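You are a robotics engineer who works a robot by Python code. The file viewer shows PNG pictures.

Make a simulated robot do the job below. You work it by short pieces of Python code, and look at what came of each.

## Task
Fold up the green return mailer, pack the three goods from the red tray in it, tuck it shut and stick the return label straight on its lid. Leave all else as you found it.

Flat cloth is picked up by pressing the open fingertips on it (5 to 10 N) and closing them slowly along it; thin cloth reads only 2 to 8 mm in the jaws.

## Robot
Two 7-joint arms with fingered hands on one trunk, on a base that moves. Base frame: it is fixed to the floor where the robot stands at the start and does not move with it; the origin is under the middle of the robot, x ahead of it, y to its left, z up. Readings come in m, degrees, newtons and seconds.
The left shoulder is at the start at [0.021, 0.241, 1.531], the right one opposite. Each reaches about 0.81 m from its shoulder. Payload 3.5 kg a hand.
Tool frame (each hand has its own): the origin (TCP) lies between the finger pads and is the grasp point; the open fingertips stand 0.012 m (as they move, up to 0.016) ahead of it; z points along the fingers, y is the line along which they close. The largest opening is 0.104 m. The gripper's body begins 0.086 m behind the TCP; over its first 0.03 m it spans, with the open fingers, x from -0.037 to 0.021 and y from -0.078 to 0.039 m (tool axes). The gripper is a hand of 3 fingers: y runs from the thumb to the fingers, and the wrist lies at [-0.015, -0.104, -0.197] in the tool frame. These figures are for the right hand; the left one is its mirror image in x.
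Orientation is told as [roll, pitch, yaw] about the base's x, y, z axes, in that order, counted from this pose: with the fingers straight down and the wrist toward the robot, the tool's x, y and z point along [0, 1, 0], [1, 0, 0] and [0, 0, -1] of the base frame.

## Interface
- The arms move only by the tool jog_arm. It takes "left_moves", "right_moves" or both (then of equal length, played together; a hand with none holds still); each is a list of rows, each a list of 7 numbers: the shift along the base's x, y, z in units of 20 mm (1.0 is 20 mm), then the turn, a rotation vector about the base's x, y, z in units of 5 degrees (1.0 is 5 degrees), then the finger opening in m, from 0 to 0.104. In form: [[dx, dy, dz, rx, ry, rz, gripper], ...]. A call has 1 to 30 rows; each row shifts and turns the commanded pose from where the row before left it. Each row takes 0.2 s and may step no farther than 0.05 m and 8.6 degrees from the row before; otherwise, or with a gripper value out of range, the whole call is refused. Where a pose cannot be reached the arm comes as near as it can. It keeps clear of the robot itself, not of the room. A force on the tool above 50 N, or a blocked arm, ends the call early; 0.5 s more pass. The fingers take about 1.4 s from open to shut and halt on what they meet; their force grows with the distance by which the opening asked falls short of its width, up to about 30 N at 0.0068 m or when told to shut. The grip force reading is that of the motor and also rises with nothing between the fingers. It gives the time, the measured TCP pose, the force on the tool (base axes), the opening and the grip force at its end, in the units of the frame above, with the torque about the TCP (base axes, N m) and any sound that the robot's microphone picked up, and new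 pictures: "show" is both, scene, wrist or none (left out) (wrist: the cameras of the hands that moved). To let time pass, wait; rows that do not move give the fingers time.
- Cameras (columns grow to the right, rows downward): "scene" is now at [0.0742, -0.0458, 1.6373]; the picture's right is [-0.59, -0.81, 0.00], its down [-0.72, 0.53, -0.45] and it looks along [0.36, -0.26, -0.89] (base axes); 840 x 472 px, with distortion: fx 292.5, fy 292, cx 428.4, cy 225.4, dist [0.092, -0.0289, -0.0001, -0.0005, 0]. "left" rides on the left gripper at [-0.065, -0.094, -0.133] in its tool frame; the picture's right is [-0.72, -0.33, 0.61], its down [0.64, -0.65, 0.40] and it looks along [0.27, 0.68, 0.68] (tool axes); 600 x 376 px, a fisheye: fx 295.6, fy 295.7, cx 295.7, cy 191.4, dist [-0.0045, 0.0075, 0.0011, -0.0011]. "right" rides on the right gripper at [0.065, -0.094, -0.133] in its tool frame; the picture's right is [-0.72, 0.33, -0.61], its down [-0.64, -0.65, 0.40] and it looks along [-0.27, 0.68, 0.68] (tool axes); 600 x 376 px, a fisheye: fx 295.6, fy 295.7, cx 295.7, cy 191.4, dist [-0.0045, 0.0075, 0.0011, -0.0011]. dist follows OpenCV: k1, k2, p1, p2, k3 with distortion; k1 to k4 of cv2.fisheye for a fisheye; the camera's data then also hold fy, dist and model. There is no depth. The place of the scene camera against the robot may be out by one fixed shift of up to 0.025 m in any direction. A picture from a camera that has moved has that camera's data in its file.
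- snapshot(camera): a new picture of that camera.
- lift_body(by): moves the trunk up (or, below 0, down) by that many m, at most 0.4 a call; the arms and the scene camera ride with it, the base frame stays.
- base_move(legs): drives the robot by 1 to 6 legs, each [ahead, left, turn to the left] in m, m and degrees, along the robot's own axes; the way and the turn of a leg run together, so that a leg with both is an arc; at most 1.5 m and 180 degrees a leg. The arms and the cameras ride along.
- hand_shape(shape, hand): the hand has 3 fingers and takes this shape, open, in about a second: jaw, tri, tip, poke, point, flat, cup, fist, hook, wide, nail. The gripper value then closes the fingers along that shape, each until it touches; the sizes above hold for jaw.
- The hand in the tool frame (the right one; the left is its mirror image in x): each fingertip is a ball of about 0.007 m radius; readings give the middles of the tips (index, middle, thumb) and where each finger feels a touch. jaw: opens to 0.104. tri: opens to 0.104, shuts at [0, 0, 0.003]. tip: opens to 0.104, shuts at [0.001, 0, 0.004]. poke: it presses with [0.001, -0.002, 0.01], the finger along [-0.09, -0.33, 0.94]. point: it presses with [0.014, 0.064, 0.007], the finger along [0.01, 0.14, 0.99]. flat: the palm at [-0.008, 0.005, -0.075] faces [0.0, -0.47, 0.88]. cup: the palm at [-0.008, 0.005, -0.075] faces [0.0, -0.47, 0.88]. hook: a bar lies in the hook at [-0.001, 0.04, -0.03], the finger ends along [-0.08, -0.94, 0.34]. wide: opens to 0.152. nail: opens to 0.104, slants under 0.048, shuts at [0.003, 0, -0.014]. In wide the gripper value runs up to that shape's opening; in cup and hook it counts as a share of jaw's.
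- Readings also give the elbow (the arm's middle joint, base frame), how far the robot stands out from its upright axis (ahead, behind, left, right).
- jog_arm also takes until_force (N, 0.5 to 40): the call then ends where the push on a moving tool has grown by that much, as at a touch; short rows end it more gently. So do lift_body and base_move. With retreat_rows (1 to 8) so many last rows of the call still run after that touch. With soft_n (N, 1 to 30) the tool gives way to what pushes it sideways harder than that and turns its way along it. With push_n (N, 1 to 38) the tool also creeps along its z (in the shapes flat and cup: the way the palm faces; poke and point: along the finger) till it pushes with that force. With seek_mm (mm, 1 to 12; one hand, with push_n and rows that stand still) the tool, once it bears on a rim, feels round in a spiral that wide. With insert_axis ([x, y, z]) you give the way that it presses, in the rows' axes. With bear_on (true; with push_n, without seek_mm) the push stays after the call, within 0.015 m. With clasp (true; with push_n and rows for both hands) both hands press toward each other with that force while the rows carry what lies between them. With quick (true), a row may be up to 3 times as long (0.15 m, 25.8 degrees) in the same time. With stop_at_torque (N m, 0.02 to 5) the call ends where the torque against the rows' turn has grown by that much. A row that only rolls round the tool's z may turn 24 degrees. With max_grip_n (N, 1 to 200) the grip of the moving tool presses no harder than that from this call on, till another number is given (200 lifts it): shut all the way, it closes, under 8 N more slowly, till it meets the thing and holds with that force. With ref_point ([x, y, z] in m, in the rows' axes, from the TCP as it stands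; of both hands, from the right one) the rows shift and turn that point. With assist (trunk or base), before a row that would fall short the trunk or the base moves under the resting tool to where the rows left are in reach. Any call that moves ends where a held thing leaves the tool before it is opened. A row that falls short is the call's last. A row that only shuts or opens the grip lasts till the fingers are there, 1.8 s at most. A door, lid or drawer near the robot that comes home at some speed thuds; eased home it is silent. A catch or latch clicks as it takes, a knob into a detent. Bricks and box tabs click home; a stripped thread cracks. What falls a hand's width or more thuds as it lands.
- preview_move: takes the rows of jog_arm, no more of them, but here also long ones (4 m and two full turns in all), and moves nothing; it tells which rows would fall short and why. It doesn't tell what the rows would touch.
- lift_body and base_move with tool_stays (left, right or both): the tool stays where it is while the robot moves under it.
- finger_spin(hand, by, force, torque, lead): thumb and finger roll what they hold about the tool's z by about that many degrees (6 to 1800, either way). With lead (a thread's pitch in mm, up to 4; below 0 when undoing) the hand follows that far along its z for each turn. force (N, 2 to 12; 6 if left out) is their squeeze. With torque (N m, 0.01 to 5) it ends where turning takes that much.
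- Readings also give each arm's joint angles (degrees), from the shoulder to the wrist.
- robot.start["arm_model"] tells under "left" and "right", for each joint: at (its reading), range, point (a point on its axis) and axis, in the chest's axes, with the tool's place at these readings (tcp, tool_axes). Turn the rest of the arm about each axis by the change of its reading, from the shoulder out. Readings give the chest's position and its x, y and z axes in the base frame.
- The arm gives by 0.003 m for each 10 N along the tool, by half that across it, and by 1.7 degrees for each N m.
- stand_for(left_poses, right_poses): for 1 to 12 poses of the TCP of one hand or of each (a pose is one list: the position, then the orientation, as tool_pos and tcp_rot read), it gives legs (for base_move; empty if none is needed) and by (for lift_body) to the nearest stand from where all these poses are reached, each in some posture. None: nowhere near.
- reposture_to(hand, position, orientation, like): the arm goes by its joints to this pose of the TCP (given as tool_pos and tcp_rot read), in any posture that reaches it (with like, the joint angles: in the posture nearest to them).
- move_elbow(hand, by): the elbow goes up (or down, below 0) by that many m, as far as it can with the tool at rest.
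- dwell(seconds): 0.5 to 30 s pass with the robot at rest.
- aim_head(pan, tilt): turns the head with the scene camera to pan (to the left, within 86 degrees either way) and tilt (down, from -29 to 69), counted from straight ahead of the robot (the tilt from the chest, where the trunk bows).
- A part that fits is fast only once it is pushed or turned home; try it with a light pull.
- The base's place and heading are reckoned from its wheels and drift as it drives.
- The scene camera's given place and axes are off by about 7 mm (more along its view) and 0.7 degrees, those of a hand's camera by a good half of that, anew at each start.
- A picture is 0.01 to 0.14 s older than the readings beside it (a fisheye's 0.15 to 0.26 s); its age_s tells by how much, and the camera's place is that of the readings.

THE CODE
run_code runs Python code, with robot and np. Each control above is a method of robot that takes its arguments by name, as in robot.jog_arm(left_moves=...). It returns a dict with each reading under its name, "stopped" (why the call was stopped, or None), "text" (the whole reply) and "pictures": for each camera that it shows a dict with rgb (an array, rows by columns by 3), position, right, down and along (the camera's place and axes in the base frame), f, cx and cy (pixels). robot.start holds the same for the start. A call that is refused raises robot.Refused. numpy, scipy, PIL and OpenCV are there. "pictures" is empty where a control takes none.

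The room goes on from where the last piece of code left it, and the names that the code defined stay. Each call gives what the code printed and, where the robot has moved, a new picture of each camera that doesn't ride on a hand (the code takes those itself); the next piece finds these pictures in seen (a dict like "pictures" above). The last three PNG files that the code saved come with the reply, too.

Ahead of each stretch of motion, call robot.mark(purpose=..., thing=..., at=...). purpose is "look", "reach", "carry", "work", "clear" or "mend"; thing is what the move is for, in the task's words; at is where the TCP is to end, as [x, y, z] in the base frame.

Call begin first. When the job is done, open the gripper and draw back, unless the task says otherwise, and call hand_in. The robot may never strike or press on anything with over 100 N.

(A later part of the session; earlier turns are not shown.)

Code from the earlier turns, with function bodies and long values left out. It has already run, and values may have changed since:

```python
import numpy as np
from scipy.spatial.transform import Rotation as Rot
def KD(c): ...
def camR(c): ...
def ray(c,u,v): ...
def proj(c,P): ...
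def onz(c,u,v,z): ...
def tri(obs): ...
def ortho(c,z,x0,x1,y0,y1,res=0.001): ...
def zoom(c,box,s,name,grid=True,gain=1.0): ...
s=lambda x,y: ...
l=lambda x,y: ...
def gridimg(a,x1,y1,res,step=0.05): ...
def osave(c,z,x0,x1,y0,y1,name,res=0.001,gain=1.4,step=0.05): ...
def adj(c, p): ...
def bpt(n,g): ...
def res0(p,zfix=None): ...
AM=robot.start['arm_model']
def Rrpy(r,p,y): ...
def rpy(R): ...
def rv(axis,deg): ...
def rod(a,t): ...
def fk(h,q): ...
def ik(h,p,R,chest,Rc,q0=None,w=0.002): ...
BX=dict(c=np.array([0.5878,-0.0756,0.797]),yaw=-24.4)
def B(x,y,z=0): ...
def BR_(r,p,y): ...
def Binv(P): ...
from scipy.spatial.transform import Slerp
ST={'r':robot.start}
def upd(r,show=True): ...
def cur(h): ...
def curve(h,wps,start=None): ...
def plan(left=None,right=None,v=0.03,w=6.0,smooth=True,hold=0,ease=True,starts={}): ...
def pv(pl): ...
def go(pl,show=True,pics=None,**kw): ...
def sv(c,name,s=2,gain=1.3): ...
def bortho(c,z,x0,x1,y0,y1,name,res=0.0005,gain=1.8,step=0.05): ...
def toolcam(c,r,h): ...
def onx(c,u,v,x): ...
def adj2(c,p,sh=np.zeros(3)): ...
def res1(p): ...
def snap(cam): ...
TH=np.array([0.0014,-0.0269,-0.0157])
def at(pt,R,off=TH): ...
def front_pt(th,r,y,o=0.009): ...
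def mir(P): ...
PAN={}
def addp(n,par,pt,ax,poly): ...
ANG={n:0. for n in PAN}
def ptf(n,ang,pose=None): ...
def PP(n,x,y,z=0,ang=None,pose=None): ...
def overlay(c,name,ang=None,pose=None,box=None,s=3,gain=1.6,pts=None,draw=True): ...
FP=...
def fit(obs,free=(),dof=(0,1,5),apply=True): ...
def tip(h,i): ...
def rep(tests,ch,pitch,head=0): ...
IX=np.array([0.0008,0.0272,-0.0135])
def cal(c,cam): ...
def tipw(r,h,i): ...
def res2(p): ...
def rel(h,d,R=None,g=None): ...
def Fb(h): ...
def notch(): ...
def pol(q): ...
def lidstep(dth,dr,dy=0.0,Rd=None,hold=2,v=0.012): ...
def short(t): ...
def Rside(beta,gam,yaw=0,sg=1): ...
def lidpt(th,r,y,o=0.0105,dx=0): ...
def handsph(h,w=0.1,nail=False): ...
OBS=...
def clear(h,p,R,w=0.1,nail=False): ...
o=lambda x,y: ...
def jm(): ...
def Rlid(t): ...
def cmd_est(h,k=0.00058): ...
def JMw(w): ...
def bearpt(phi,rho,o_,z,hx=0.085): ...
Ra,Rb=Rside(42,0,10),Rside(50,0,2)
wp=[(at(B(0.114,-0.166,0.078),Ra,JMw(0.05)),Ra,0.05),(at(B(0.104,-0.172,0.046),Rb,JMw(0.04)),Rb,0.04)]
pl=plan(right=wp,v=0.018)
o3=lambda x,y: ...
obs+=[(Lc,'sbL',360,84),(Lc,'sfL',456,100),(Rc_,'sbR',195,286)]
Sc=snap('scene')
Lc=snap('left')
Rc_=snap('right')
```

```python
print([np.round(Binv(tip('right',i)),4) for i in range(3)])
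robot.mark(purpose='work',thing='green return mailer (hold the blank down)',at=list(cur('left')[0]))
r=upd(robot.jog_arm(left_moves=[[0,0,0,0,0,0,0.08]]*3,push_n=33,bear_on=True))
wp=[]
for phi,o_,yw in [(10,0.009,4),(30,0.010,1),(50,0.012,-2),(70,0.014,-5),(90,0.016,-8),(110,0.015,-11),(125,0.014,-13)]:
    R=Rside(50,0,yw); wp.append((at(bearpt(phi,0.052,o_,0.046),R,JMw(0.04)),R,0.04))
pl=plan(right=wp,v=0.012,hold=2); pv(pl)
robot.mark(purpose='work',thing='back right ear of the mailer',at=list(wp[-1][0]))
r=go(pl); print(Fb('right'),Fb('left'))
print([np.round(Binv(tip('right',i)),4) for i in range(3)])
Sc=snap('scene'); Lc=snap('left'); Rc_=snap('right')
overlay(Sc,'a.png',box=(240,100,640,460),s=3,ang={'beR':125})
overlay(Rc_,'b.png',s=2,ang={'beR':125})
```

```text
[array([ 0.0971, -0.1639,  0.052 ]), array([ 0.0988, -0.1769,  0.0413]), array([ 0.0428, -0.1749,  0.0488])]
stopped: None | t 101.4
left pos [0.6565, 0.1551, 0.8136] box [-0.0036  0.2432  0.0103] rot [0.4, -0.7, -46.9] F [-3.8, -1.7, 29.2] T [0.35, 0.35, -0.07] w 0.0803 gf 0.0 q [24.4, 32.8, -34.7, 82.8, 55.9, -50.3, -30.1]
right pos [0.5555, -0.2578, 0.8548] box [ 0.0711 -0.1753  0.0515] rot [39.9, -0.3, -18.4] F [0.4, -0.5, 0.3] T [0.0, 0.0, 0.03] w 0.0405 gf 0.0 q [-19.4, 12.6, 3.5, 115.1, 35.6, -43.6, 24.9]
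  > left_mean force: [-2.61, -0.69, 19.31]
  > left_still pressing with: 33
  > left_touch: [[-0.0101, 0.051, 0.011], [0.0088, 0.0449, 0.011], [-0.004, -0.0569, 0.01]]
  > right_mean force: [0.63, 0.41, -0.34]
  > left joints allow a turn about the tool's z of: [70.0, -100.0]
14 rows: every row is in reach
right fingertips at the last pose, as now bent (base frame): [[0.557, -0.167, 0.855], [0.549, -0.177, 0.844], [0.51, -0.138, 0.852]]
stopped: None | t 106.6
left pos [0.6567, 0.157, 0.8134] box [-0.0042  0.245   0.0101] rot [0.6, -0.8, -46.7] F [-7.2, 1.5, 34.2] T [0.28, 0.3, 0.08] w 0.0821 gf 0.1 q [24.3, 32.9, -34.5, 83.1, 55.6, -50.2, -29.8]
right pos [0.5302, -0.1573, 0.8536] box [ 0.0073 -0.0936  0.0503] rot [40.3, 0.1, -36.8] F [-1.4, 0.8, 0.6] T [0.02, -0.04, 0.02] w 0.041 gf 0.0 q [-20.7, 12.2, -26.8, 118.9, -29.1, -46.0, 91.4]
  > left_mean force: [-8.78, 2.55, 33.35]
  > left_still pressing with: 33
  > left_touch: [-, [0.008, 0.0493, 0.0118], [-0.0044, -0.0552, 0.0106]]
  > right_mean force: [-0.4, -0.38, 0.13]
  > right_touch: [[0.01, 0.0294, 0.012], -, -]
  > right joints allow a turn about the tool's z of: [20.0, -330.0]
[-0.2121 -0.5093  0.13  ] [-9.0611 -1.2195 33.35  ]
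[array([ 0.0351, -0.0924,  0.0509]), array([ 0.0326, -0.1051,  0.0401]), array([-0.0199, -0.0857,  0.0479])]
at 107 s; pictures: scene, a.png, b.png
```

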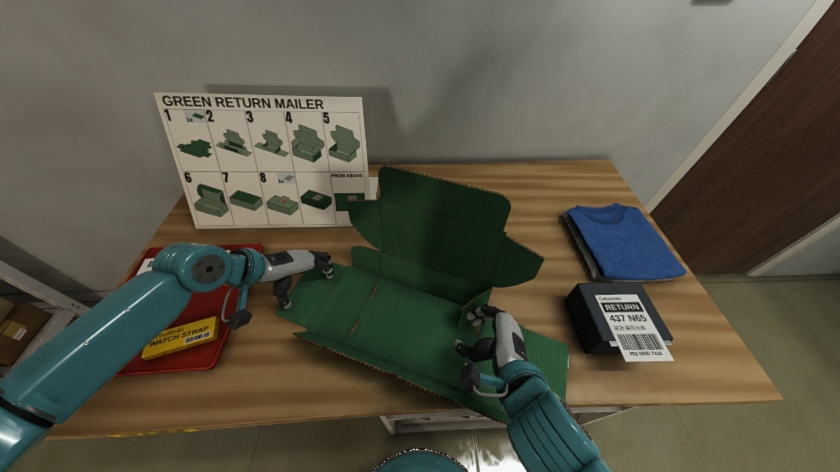

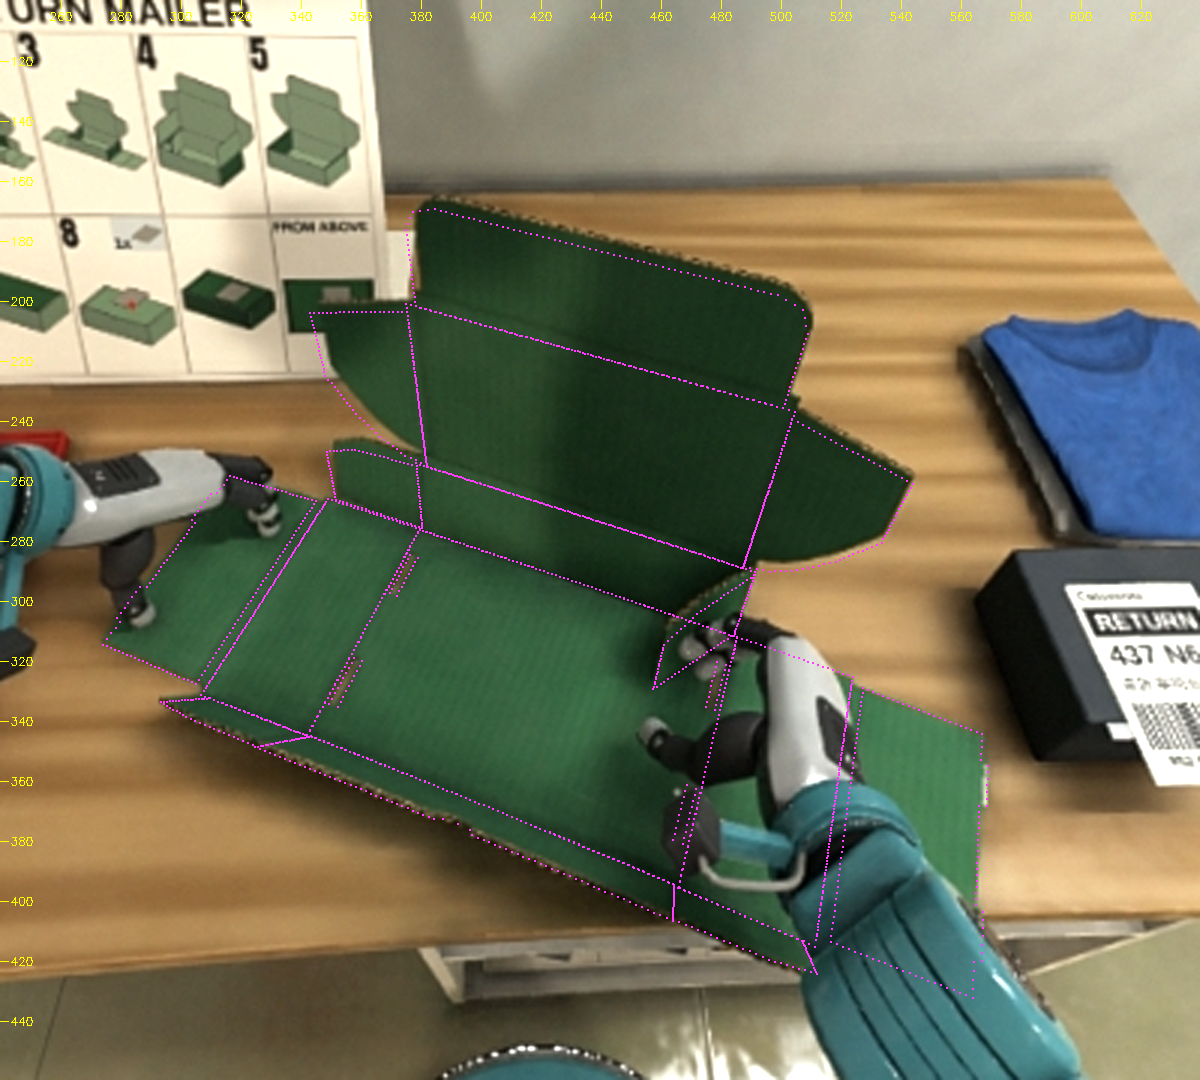

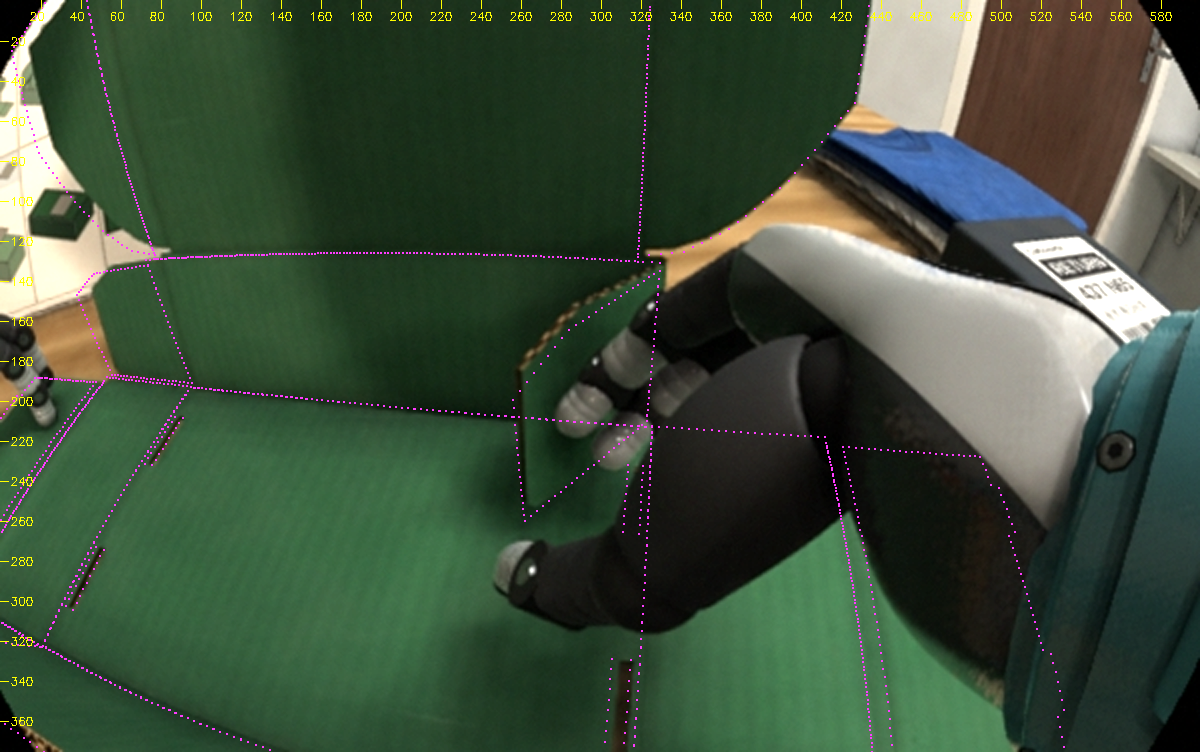

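```python
def pd2(poly,Q):
    A=poly[:,:2]; Bq=np.roll(A,-1,0); d=Bq-A; L=(d*d).sum(1)+1e-12
    w=Q[:,None,:2]-A[None]; t=np.clip((w*d).sum(2)/L,0,1); dist=np.linalg.norm(w-t[...,None]*d,axis=2).min(1)
    y=Q[:,1:2]; x=Q[:,0:1]
    cr=((A[:,1]>y)!=(Bq[:,1]>y))&(x<(d[:,0]*(y-A[:,1])/(d[:,1]+1e-15)+A[:,0]))
    return np.where(cr.sum(1)%2==1,0,dist)
def pdist(h,p,R,w,n,an,nail=False,S_=None):
    S_=handsph(h,w,nail) if S_ is None else S_
    P=S_[:,:3]@R.T+p; Rp,t=ptf(n,an); Q=(P-t)@Rp
    return np.hypot(pd2(PAN[n]['poly'],Q),np.maximum(0,np.abs(Q[:,2]+0.00125)-0.00125))-S_[:,3]
def pclear(h,p,R,w,ang={},nail=False,lim=0.012):
    an={**ANG,**ang}; o={}
    for n in PAN:
        d=pdist(h,p,R,w,n,an,nail)
        if d.min()<lim: o[n]=(round(float(d.min()),4),int(d.argmin()))
    o.update({k:v for k,v in clear(h,p,R,w,nail).items() if v<lim+0.01})
    return o
def touchpose(h,n,uv,ang,R,w,off=(0,0,0.003),side=-1,nail=False):
    an={**ANG,**ang}; Rp,t=ptf(n,an); nrm=Rp[:,2]*side; base=t+Rp@np.array([uv[0],uv[1],-0.00125])-R@np.array(off)
    s=0.06
    for _ in range(40):
        d=pdist(h,base+nrm*s,R,w,n,an,nail).min()
        if d<0.0002: break
        s-=d
        if s<-0.03: break
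    return base+nrm*s
print(AM['right']['range']); print(AM['left']['range'])
CH=[0.202,-0.05,1.297]
print(ST['r']['chest'] if 'chest' in ST['r'] else [k for k in ST['r'] if 'chest' in k])
ANG['back']=80; ANG['beR']=82
for yaw,pit in [(60,-15),(75,-15),(90,-20)]:
    R=BR_(0,pit,yaw); print('yaw',yaw,pit)
    T=[]
    for th in (67,90,120,148):
        p=touchpose('right','front',(-0.0785-0.058,-0.05),{'front':th},R,0.0)
        print(' front',th,np.round(Binv(p),3),pclear('right',p,R,0,{'front':th})); T.append((f'f{th}','right',p,R))
    for ph in (0,45,90,120,148):
        an={'front':81,'feR':ph}
        p=touchpose('right','feR',(-0.0785-0.045,-0.119-0.05),an,R,0.0)
        print(' ear',ph,np.round(Binv(p),3),pclear('right',p,R,0,an)); T.append((f'e{ph}','right',p,R))
    rep([T[0],T[3],T[4],T[8]],CH,3.8)
print(len(handsph('right',0)),np.round(handsph('right',0),3).tolist())
```

```text
[[-66.0, 170.0], [-23.0, 147.0], [-147.0, 147.0], [2.0, 144.0], [-164.0, 164.0], [-115.0, 115.0], [-172.0, 172.0]]
[[-66.0, 170.0], [-23.0, 147.0], [-147.0, 147.0], [2.0, 144.0], [-164.0, 164.0], [-115.0, 115.0], [-172.0, 172.0]]
['chest position', 'chest axes']
yaw 60 -15
 front 67 [-0.133 -0.051  0.043] {'front': (-0.0, 58)}
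 front 90 [-0.103 -0.051  0.061] {'front': (-0.0, 59)}
 front 120 [-0.067 -0.051  0.063] {'front': (-0.0, 60)}
 front 148 [-0.038 -0.051  0.046] {'front': (-0.0, 60)}
 ear 0 [-0.115 -0.17   0.043] {'feR': (-0.0, 58)}
 ear 45 [-0.07  -0.174  0.05 ] {'feR': (0.0001, 58)}
 ear 90 [-0.037 -0.143  0.055] {'feR': (0.0, 48)}
 ear 120 [-0.034 -0.111  0.056] {'feR': (0.0, 49)}
 ear 148 [-0.047 -0.085  0.054] {'feR': (-0.0, 50)}
   f67 [-21.  20. -45. 124. -18. -43.  18.] 0.0 0.0 elbow [ 0.12 -0.37  1.02] wrist [ 0.31 -0.16  1.01]
   f148 [ -5.  26. -42. 120.  -1. -44.  17.] 0.0 0.0 elbow [ 0.2  -0.41  1.02] wrist [ 0.39 -0.2   1.01]
   e0 [-36.  39. -29. 132. -10. -28.  20.] 0.0 0.0 elbow [ 0.09 -0.47  1.09] wrist [ 0.27 -0.28  1.01]
   e148 [-10.  32. -40. 125.  -0. -43.  18.] 0.0 0.0 elbow [ 0.18 -0.43  1.03] wrist [ 0.37 -0.23  1.02]
yaw 75 -15
 front 67 [-0.131 -0.051  0.044] {'front': (-0.0, 58)}
 front 90 [-0.102 -0.051  0.061] {'front': (-0.0, 59)}
 front 120 [-0.066 -0.051  0.063] {'front': (-0.0, 60)}
 front 148 [-0.037 -0.051  0.046] {'front': (-0.0, 60)}
 ear 0 [-0.113 -0.17   0.043] {'feR': (0.0, 58)}
 ear 45 [-0.071 -0.176  0.05 ] {'feR': (0.0, 58)}
 ear 90 [-0.036 -0.143  0.055] {'feR': (0.0, 48)}
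 ear 120 [-0.033 -0.112  0.056] {'feR': (0.0001, 48)}
 ear 148 [-0.045 -0.086  0.054] {'feR': (0.0, 50)}
   f67 [ -8.  31. -52. 124.   0. -41.  11.] 0.0 0.0 elbow [ 0.19 -0.42  1.03] wrist [ 0.34 -0.19  1.01]
   f148 [  7.  36. -51. 117.  19. -38.   7.] 0.0 0.0 elbow [ 0.26 -0.45  1.04] wrist [ 0.42 -0.23  1.01]
   e0 [-21.  54. -42. 130.   2. -23.  18.] 0.0 0.0 elbow [ 0.16 -0.52  1.11] wrist [ 0.31 -0.31  1.01]
   e148 [  3.  43. -49. 122.  19. -35.   9.] 0.0 0.0 elbow [ 0.24 -0.48  1.06] wrist [ 0.4  -0.26  1.02]
yaw 90 -20
 front 67 [-0.129 -0.051  0.044] {'front': (0.0, 58)}
 front 90 [-0.099 -0.051  0.061] {'front': (-0.0, 59)}
 front 120 [-0.065 -0.051  0.062] {'front': (-0.0, 60)}
 front 148 [-0.036 -0.051  0.045] {'front': (-0.0, 60)}
 ear 0 [-0.11  -0.17   0.043] {'feR': (-0.0, 58)}
 ear 45 [-0.07  -0.175  0.05 ] {'feR': (0.0, 58)}
 ear 90 [-0.036 -0.14   0.055] {'feR': (0.0, 48)}
 ear 120 [-0.033 -0.112  0.056] {'feR': (0.0, 48)}
 ear 148 [-0.045 -0.087  0.054] {'feR': (-0.0, 50)}
   f67 [  9.  41. -64. 120.  19. -27.   3.] 0.0 0.0 elbow [ 0.25 -0.47  1.05] wrist [ 0.37 -0.22  1.  ]
   f148 [ 30.  46. -75. 110.  40. -18.  -2.] 0.0 0.0 elbow [ 0.33 -0.49  1.09] wrist [ 0.45 -0.26  1.  ]
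   e0 [  6.  65. -68. 124.  11.  -7.  16.] 0.0 0.0 elbow [ 0.24 -0.55  1.14] wrist [ 0.34 -0.34  1.  ]
   e148 [ 29.  54. -77. 116.  36. -15.   2.] 0.0 0.0 elbow [ 0.31 -0.52  1.12] wrist [ 0.43 -0.29  1.01]
61 [[-0.015, -0.104, -0.197, 0.046], [-0.015, -0.092, -0.181, 0.045], [-0.015, -0.08, -0.165, 0.043], [-0.015, -0.068, -0.149, 0.041], [-0.015, -0.056, -0.133, 0.04], [-0.022, -0.04, -0.135, 0.017], [-0.022, -0.029, -0.126, 0.016], [-0.022, -0.018, -0.117, 0.016], [-0.022, -0.007, -0.109, 0.016], [-0.022, 0.004, -0.1, 0.015], [-0.022, 0.015, -0.091, 0.014], [-0.022, 0.026, -0.082, 0.014], [0.006, -0.04, -0.135, 0.017], [0.006, -0.029, -0.126, 0.016], [0.006, -0.018, -0.117, 0.016], [0.006, -0.007, -0.109, 0.016], [0.006, 0.004, -0.1, 0.015], [0.006, 0.015, -0.091, 0.014], [0.006, 0.026, -0.082, 0.014], [0.065, -0.094, -0.133, 0.02], [0.072, -0.108, -0.147, 0.02], [-0.015, -0.068, -0.149, 0.008], [0.005, -0.074, -0.147, 0.008], [0.025, -0.081, -0.145, 0.008], [0.045, -0.087, -0.142, 0.008], [0.065, -0.094, -0.14, 0.008], [0.0, -0.02, -0.104, 0.018], [0.0, -0.024, -0.093, 0.017], [0.0, -0.028, -0.082, 0.016], [0.0, -0.032, -0.071, 0.016], [0.0, -0.035, -0.06, 0.015], [0.0, -0.035, -0.06, 0.011], [0.0, -0.032, -0.051, 0.011], [0.0, -0.028, -0.042, 0.01], [0.0, -0.025, -0.034, 0.01], [0.0, -0.021, -0.025, 0.01], [0.0, -0.021, -0.025, 0.009], [0.0, -0.018, -0.018, 0.009], [0.0, -0.014, -0.012, 0.008], [0.0, -0.011, -0.005, 0.008], [0.0, -0.007, 0.002, 0.008], [0.006, 0.03, -0.079, 0.009], [0.006, 0.03, -0.069, 0.009], [0.006, 0.03, -0.058, 0.009], [0.006, 0.03, -0.048, 0.009], [0.006, 0.03, -0.038, 0.009], [0.006, 0.03, -0.038, 0.008], [0.006, 0.024, -0.028, 0.008], [0.006, 0.018, -0.017, 0.008], [0.006, 0.013, -0.007, 0.007], [0.006, 0.007, 0.003, 0.007], [-0.011, 0.03,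 -0.079, 0.009], [-0.011, 0.03, -0.069, 0.009], [-0.011, 0.03, -0.058, 0.009], [-0.011, 0.03, -0.048, 0.009], [-0.011, 0.03, -0.038, 0.009], [-0.011, 0.03, -0.038, 0.008], [-0.011, 0.024, -0.028, 0.008], [-0.011, 0.018, -0.017, 0.008], [-0.011, 0.013, -0.007, 0.007], [-0.011, 0.007, 0.003, 0.007]]
at 107 s; pictures: none, as the robot has not moved
```

```python
def poses(pl,h,start=None):
    p,R=(cur(h) if start is None else start[:2]); o=[]
    for row in pl[h+'_moves']:
        p=p+np.array(row[:3])*0.02; R=Rot.from_rotvec(np.radians(np.array(row[3:6])*5)).as_matrix()@R; o.append((p,R,row[6]))
    return o
def chk(pl,h,ang={},start=None,nail=False,lim=0.006,step=1):
    for i,(p,R,g) in list(enumerate(poses(pl,h,start)))[::step]:
        c=pclear(h,p,R,g,ang,nail,lim)
        if c: print('  ',i,np.round(Binv(p),3),round(g,3),c)
wp=[]
for phi,yw in [(138,-16),(150,-19)]:
    R=Rside(50,0,yw); p=touchpose('right','beR',(0.0785+0.047,-0.119-0.052),{'beR':phi,'back':79},R,0.04,off=JMw(0.04)); wp.append((p,R,0.04)); print(np.round(Binv(p),4),pclear('right',p,R,0.04,{'beR':phi,'back':79}))
pl=plan(right=wp,v=0.01,hold=1); 
robot.mark(purpose='work',thing='back right ear of the mailer',at=list(wp[-1][0]))
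r=go(pl,until_force=8); print(Fb('right'))
Rc_=snap('right'); overlay(Rc_,'b.png',s=2,ang={'beR':150,'back':79})
RF=BR_(0,-15,65)
def sl(R0,R1,t): return Slerp([0,1],Rot.from_matrix([R0,R1]))(t).as_matrix()
R0=cur('right')[1]
wp=[(B(-0.012,-0.088,0.056),sl(R0,RF,0.15),0.032),(B(-0.045,-0.085,0.082),sl(R0,RF,0.4),0.02),(B(-0.09,-0.068,0.103),sl(R0,RF,0.7),0.006),(B(-0.136,-0.054,0.088),sl(R0,RF,0.95),0.0),(B(-0.141,-0.051,0.05),RF,0.0)]
pl=plan(right=wp,v=[0.015,0.03,0.03,0.03,0.025]); pv(pl); chk(pl,'right',{'beR':82})
```

```text
[ 0.0171 -0.0825  0.0594] {'beR': (-0.0, 50)}
[ 0.0251 -0.072   0.0579] {'beR': (-0.0, 50)}
stopped: None | t 108.6
left pos [0.6571, 0.1573, 0.8134] box [-0.0039  0.2454  0.0101] rot [0.7, -0.9, -46.7] F [-7.4, 1.3, 32.8] T [0.24, 0.2, 0.07] w 0.0774 gf 0.0 q [24.3, 32.8, -34.6, 82.7, 55.7, -49.9, -30.1]
right pos [0.5563, -0.1455, 0.8612] box [ 0.0264 -0.0723  0.0579] rot [40.2, 0.0, -42.9] F [-0.2, -0.2, 0.7] T [0.01, -0.01, 0.01] w 0.0414 gf 0.0 q [-14.2, 10.1, -32.1, 116.1, -35.7, -54.5, 99.9]
  > left_still pressing with: 33
  > left_touch: [-, [0.0084, 0.0482, 0.0117], [-0.0024, -0.0534, 0.0094]]
  > right_touch: [[0.0095, 0.0283, 0.0116], -, -]
  > right joints allow a turn about the tool's z of: [20.0, -350.0]
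[-0.102  -0.2638  0.7   ]
17 rows: right hand would fall short: row 10, 11, 12, 13, 14, 15 (row 10: the arm would meet the robot's body; short by 0.005 m and 3.0 degrees; another posture of the arm reaches the last pose; with assist the robot looks for a place from which the rows are in reach)
right fingertips at the last pose, as now bent (base frame): [[0.428, -0.035, 0.858], [0.439, -0.047, 0.857], [0.392, -0.074, 0.843]]
   0 [ 0.018 -0.076  0.057] 0.039 {'beR': (-0.0028, 55)}
   1 [ 0.003 -0.082  0.056] 0.036 {'beR': (-0.0017, 55)}
   2 [-0.009 -0.087  0.056] 0.033 {'beR': (0.003, 55)}
at 109 s; pictures: scene, b.png
```

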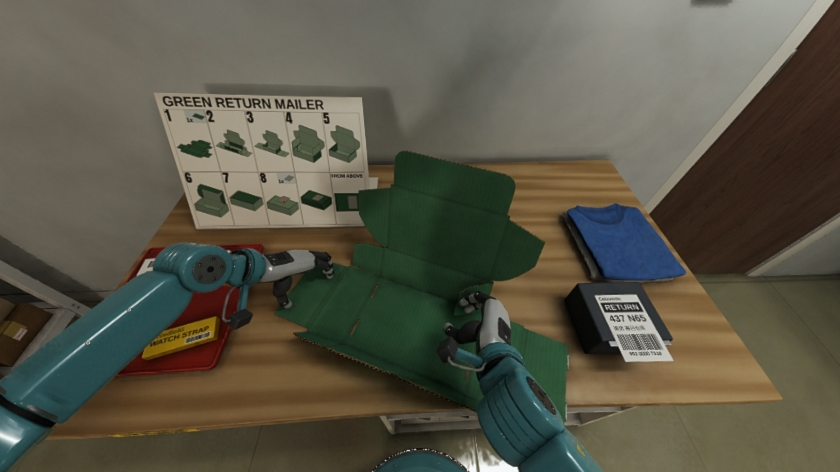

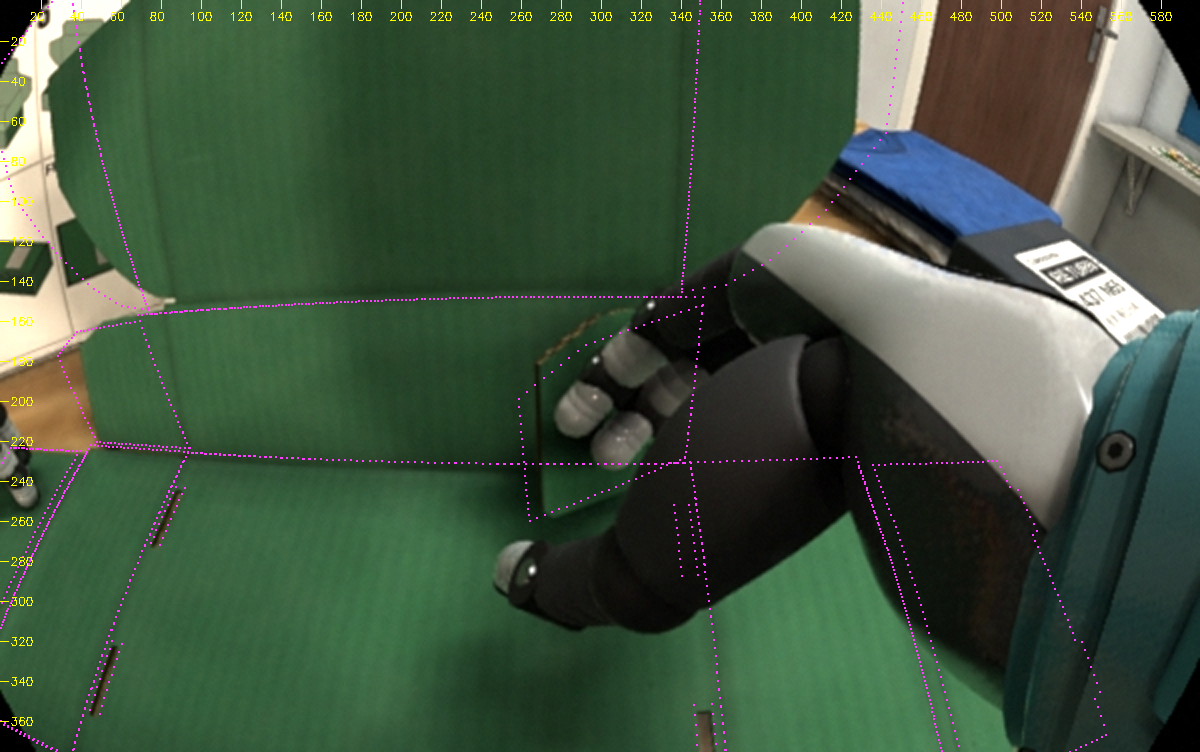

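```python
Sc=snap('scene')
overlay(Sc,'a.png',box=(330,130,590,380),s=4,ang={'beR':142,'back':70},draw=False)
print(PAN['beR']['poly'])
ps,an=fit([(Rc_,'eb0R',272,259.5),(Rc_,'ebR',269.5,181),(Rc_,'sbR',352,379),(Sc,'ftR',544,239)][:2]+[(Sc,'ftR',544,239)],free=['back','beR'],dof=(),apply=False)
for yaw,yy in [(80,-0.06),(90,-0.06),(75,-0.08),(90,-0.08)]:
    RF=BR_(0,-15,yaw)
    wp=[(B(-0.012,-0.092,0.056),sl(R0,RF,0.2),0.032),(B(-0.045,-0.095,0.082),sl(R0,RF,0.55),0.02),(B(-0.09,yy-0.015,0.103),sl(R0,RF,0.85),0.006),(B(-0.132,yy-0.003,0.088),sl(R0,RF,1),0.0),(B(-0.137,yy,0.05),RF,0.0)]
    pl=plan(right=wp,v=[0.015,0.03,0.03,0.03,0.025]); print(yaw,yy); pv(pl)
```

```text
[[ 0.0815 -0.119   0.    ]
 [ 0.0815 -0.1915  0.    ]
 [ 0.1365 -0.1915  0.    ]
 [ 0.149  -0.167   0.    ]
 [ 0.152  -0.119   0.    ]]
pose [0. 0. 0. 0. 0. 0.] {'back': np.float64(27.1), 'beR': np.float64(209.3)}
res [[-1.8, -24.1], [1.8, 0.8], [-8.1, -8.6]]
80 -0.06
20 rows: every row is in reach
right fingertips at the last pose, as now bent (base frame): [[0.422, -0.041, 0.858], [0.436, -0.05, 0.857], [0.397, -0.089, 0.844]]
90 -0.06
21 rows: every row is in reach
right fingertips at the last pose, as now bent (base frame): [[0.417, -0.04, 0.857], [0.433, -0.047, 0.857], [0.401, -0.091, 0.844]]
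75 -0.08
19 rows: every row is in reach
right fingertips at the last pose, as now bent (base frame): [[0.416, -0.06, 0.857], [0.429, -0.071, 0.857], [0.387, -0.106, 0.843]]
90 -0.08
21 rows: every row is in reach
right fingertips at the last pose, as now bent (base frame): [[0.409, -0.058, 0.857], [0.425, -0.065, 0.857], [0.393, -0.109, 0.844]]
at 109 s; pictures: scene, a.png
```

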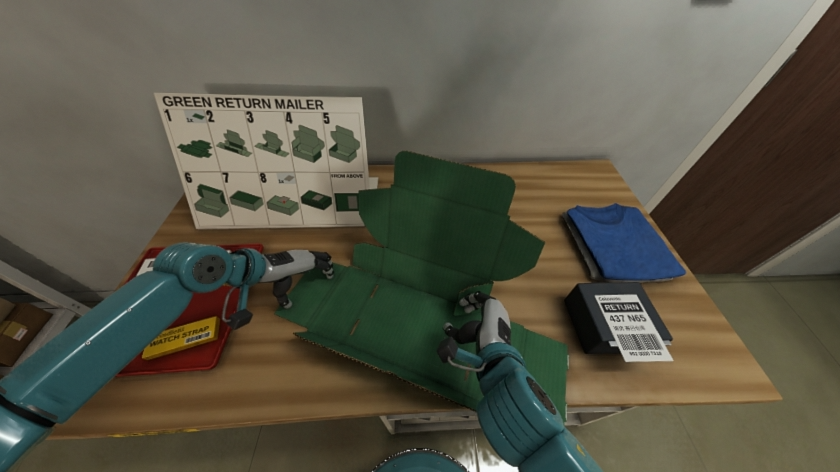

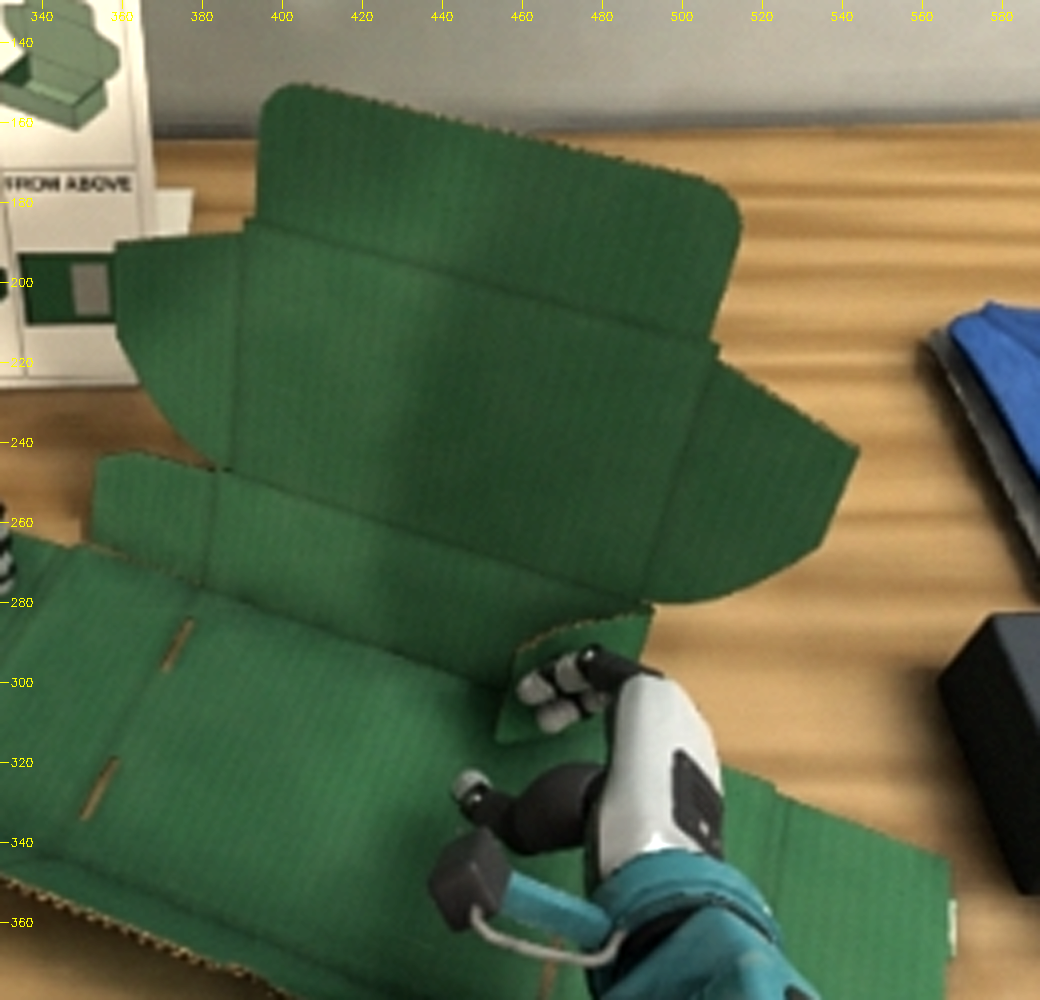

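```python
o4=lambda x,y,x0=330,y0=130,s=4:(x/s+x0-0.5,y/s+y0-0.5)
ANG.update(beR=142,back=72)
ps,an=fit([(Rc_,'eb0R',272,259.5),(Rc_,'ebR',269.5,181),(Sc,'ftR',*o4(859,451)),(Sc,'ftL',*o4(116,243)),(Sc,'eb0R',*o4(497,742)),(Sc,'ebR',*o4(516,650)),(Sc,'ebL',*o4(98,457)),(Sc,'sbL',*o4(177,645)),(Sc,'sfL',*o4(100,788)),(Sc,'ibR',*o4(948,860))],free=['back','beR','lid'],apply=False)
```

```text
pose [-0.0001  0.001   0.      0.      0.     -0.5016] {'back': np.float64(64.2), 'beR': np.float64(139.6), 'lid': np.float64(8.8)}
res [[-0.1, -2.0], [0.1, -0.1], [0.0, -0.2], [-0.2, 0.1], [-0.7, 1.0], [0.3, 1.7], [-0.6, 0.8], [0.2, -0.1], [0.0, -0.4], [-0.2, 0.9]]
at 109 s; pictures: none, as the robot has not moved
```

```python
RF=BR_(0,-15,80); yy=-0.06
wp=[(B(-0.012,-0.092,0.056),sl(R0,RF,0.2),0.032),(B(-0.045,-0.095,0.082),sl(R0,RF,0.55),0.02),(B(-0.09,yy-0.015,0.103),sl(R0,RF,0.85),0.004),(B(-0.132,yy-0.003,0.088),RF,0.0),(B(-0.139,yy,0.052),RF,0.0)]
pl=plan(right=wp,v=[0.013,0.03,0.03,0.03,0.025]); chk(pl,'right',{'beR':75,'back':80})
robot.mark(purpose='reach',thing='front wall of the mailer',at=list(wp[-1][0]))
r=go(pl)
Sc=snap('scene'); Rc_=snap('right'); Lc=snap('left')
ANG.update(beR=75,back=80,lid=5)
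overlay(Sc,'a.png',box=(240,100,640,460),s=3)
overlay(Rc_,'b.png',s=2)
overlay(Lc,'c.png',s=2)
```

```text
0 [ 0.02  -0.076  0.057] 0.039 {'beR': (0.0017, 55)}
   1 [ 0.007 -0.083  0.056] 0.037 {'beR': (0.002, 55)}
   2 [-0.004 -0.088  0.056] 0.034 {'beR': (0.0053, 55)}
stopped: None | t 113.7
left pos [0.6573, 0.1581, 0.8136] box [-0.0041  0.2462  0.0103] rot [0.8, -0.7, -46.8] F [-3.8, -0.9, 33.0] T [0.36, 0.3, -0.02] w 0.0781 gf 0.1 q [24.5, 32.7, -34.7, 82.7, 55.7, -50.1, -30.1]
right pos [0.4103, -0.0651, 0.8555] box [-0.1397 -0.0578  0.0522] rot [-0.8, -14.9, 56.2] F [-0.1, 0.1, -0.1] T [0.0, -0.04, -0.01] w 0.0 gf 25.2 q [13.5, 41.0, -75.7, 126.4, -8.2, -42.0, 34.4]
  > left_still pressing with: 33
  > left_touch: [-, [0.0087, 0.0475, 0.012], [-0.0039, -0.054, 0.0094]]
  > right joints allow a turn about the tool's z of: [20.0, -80.0]
at 114 s; pictures: scene, a.png, b.png, c.png
```

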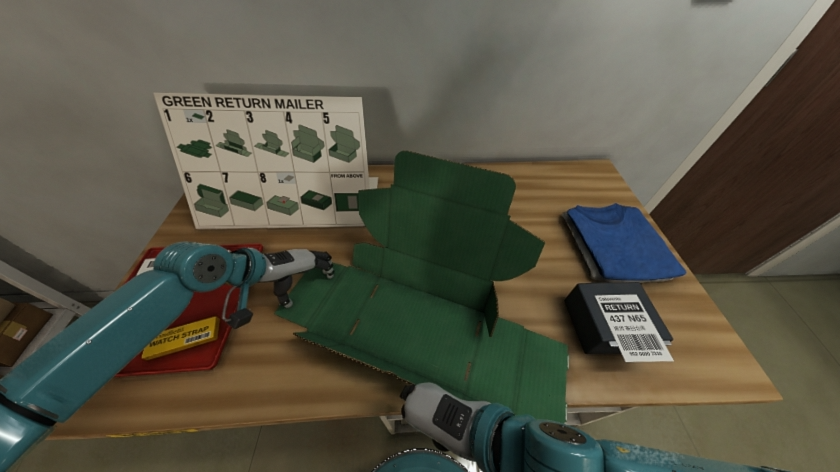

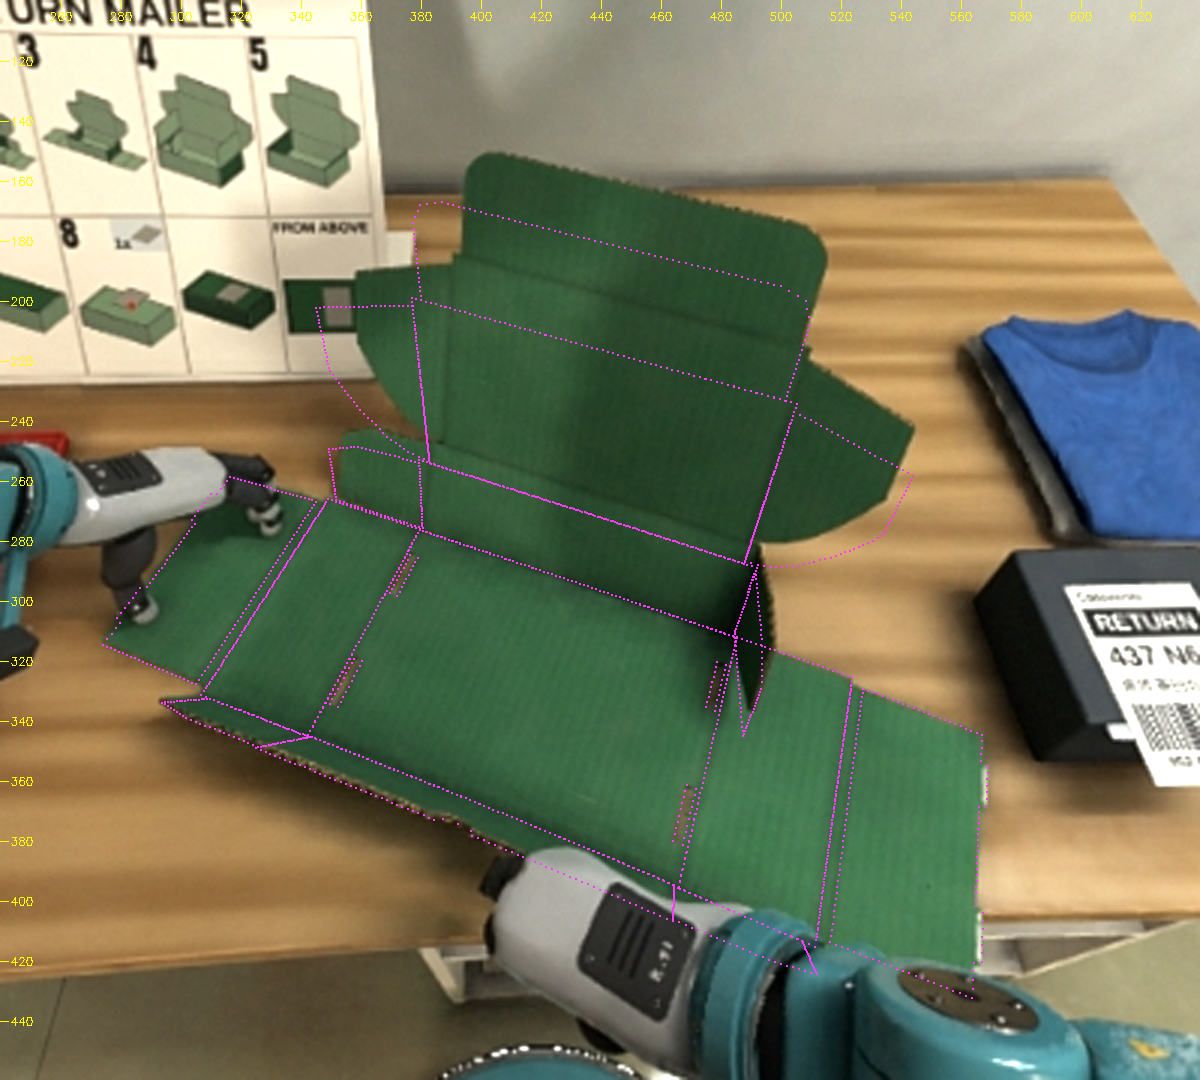

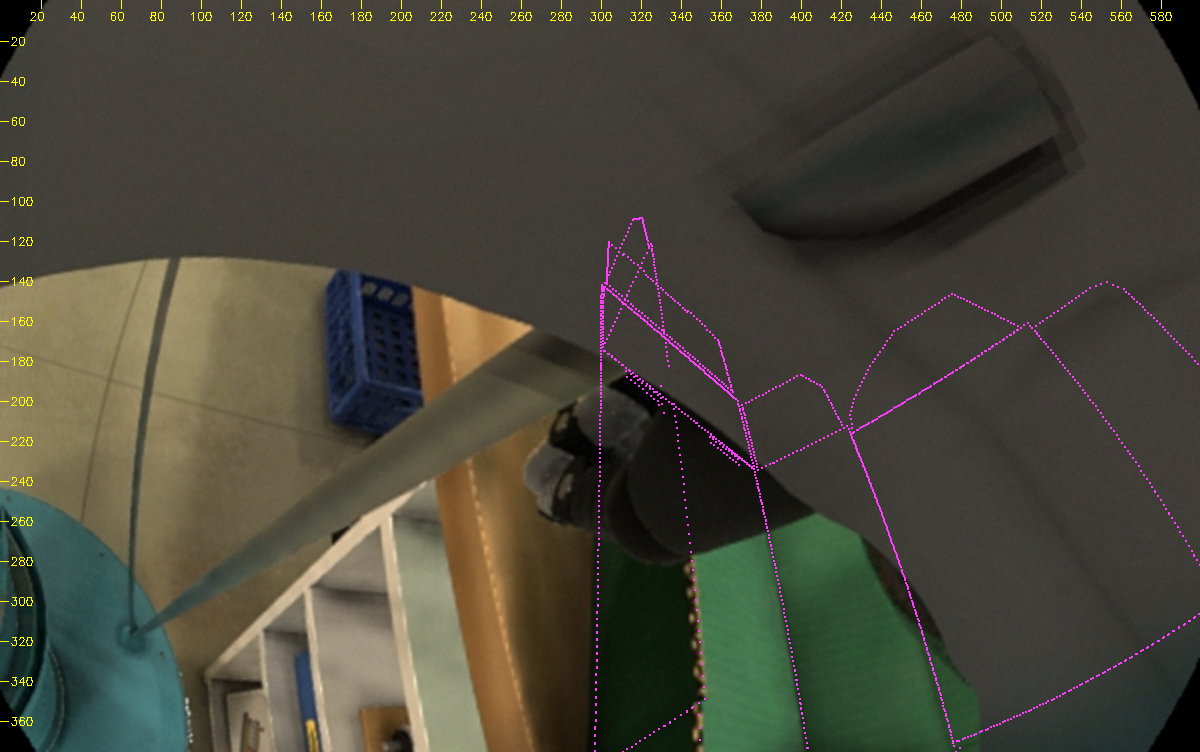

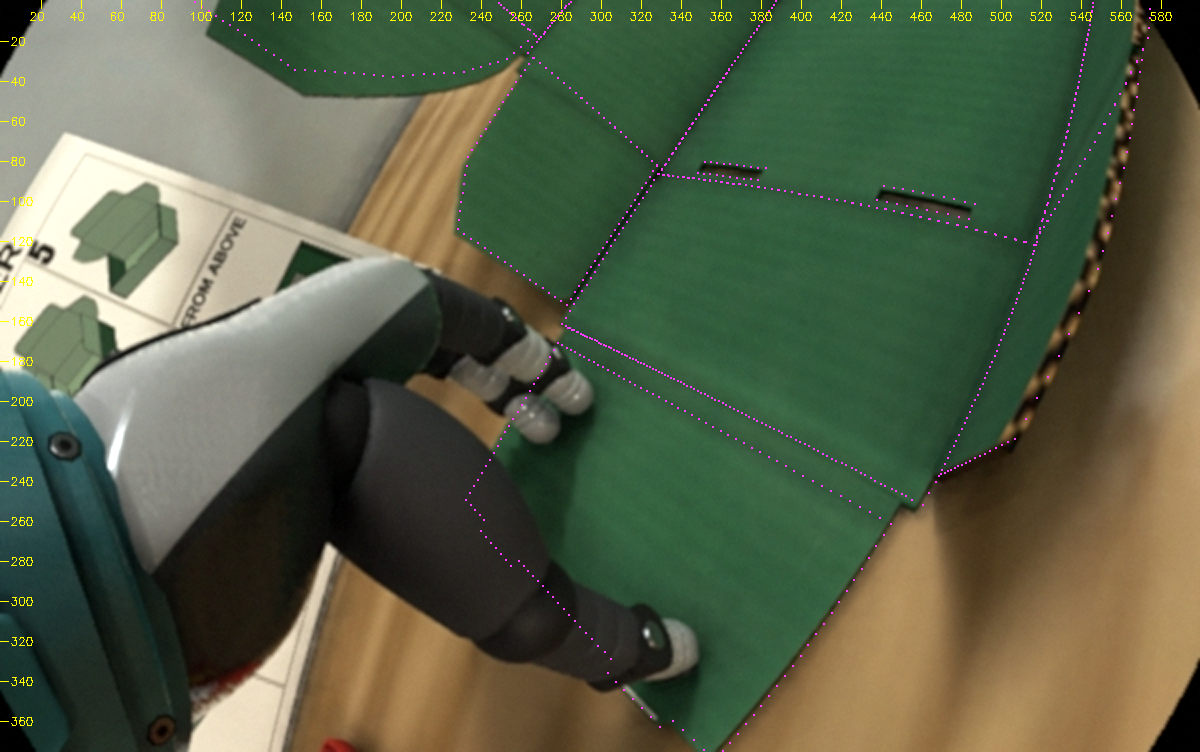

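```python
ANG.update(back=64.2,lid=8.8)
RE=BR_(0,-35,90)
wp=[(touchpose('right','front',(-0.0785-0.056,yy),{'front':th},RF,0.0),RF,0.0) for th in (70,86,102)]
wp+=[(wp[1][0]+B(-0.004,-0.012,-0.004)-B(0,0,0),sl(RF,RE,0.1),0.0),(B(-0.124,-0.11,0.04),sl(RF,RE,0.5),0.0),(B(-0.124,-0.168,0.024),RE,0.0)]
for p,R,g in wp: print(np.round(Binv(p),3))
pl=plan(right=wp,v=[0.015,0.012,0.012,0.015,0.025,0.025]); pv(pl)
for ph in (0,30,60,90,120,142):
    an={'front':81,'feR':ph}
    p=touchpose('right','feR',(-0.0785-0.024,-0.119-0.05),an,RE,0.0,off=(-0.002,0.007,0.003))
    print(' ear',ph,np.round(Binv(p),3),pclear('right',p,RE,0,an))
print(pclear('right',wp[-1][0],RE,0,{'front':67}))
```

```text
[-0.127 -0.061  0.045]
[-0.107 -0.061  0.057]
[-0.087 -0.061  0.062]
[-0.111 -0.073  0.053]
[-0.124 -0.11   0.04 ]
[-0.124 -0.168  0.024]
12 rows: every row is in reach
right fingertips at the last pose, as now bent (base frame): [[0.376, -0.166, 0.826], [0.391, -0.173, 0.827], [0.381, -0.173, 0.826]]
 ear 0 [-0.112 -0.176  0.018] {'feR': (0.0001, 55), 'table': 0.017}
 ear 30 [-0.078 -0.181  0.023] {'feR': (0.0001, 55), 'outR': (0.0094, 40), 'table': 0.012}
 ear 60 [-0.049 -0.164  0.028] {'feR': (-0.0, 57), 'table': 0.016}
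 ear 90 [-0.035 -0.136  0.03 ] {'feR': (-0.0, 50), 'table': 0.019}
 ear 120 [-0.035 -0.113  0.03 ] {'feR': (-0.0, 50), 'table': 0.019}
 ear 142 [-0.042 -0.097  0.029] {'feR': (-0.0, 50), 'table': 0.018}
{'feR': (-0.0021, 57)}
at 114 s; pictures: scene
```

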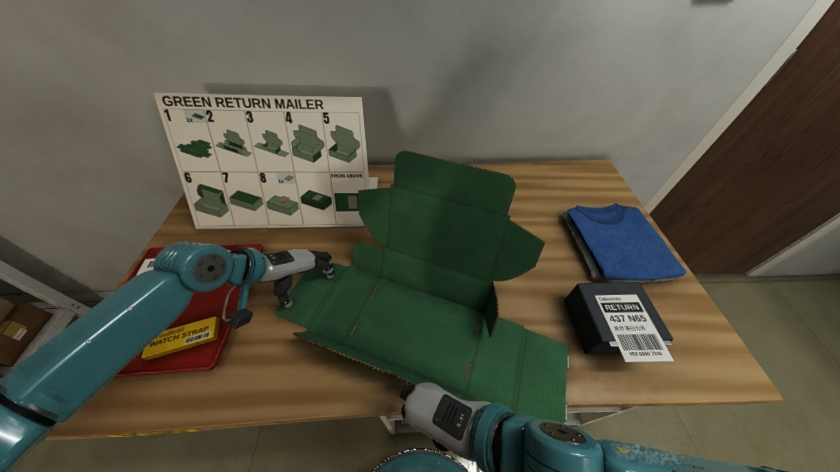

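```python
robot.mark(purpose='work',thing='front wall of the mailer',at=list(wp[2][0]))
r=go(pl)
Sc=snap('scene'); Rc_=snap('right'); Lc=snap('left')
overlay(Sc,'a.png',box=(240,180,640,470),s=3,ang={'front':81})
overlay(Rc_,'b.png',s=2,ang={'front':81})
overlay(Lc,'c.png',s=2,ang={'front':81})
```

```text
stopped: None | t 116.5
left pos [0.6574, 0.1583, 0.8137] box [-0.004   0.2465  0.0104] rot [0.9, -0.8, -46.8] F [-4.1, -0.2, 32.0] T [0.37, 0.28, -0.04] w 0.0786 gf 0.0 q [24.5, 32.7, -34.7, 82.6, 55.8, -50.1, -30.3]
right pos [0.3805, -0.1733, 0.8287] box [-0.1232 -0.1688  0.0254] rot [0.4, -35.1, 66.1] F [0.7, -0.2, -0.4] T [0.03, 0.0, 0.0] w 0.0 gf 25.7 q [-16.3, 54.4, -45.0, 108.9, -20.5, 20.6, 35.7]
  > left_still pressing with: 33
  > left_touch: [-, [0.0079, 0.048, 0.0118], [-0.0038, -0.0549, 0.0099]]
  > right joints allow a turn about the tool's z of: [100.0, -200.0]
at 117 s; pictures: scene, a.png, b.png, c.png
```

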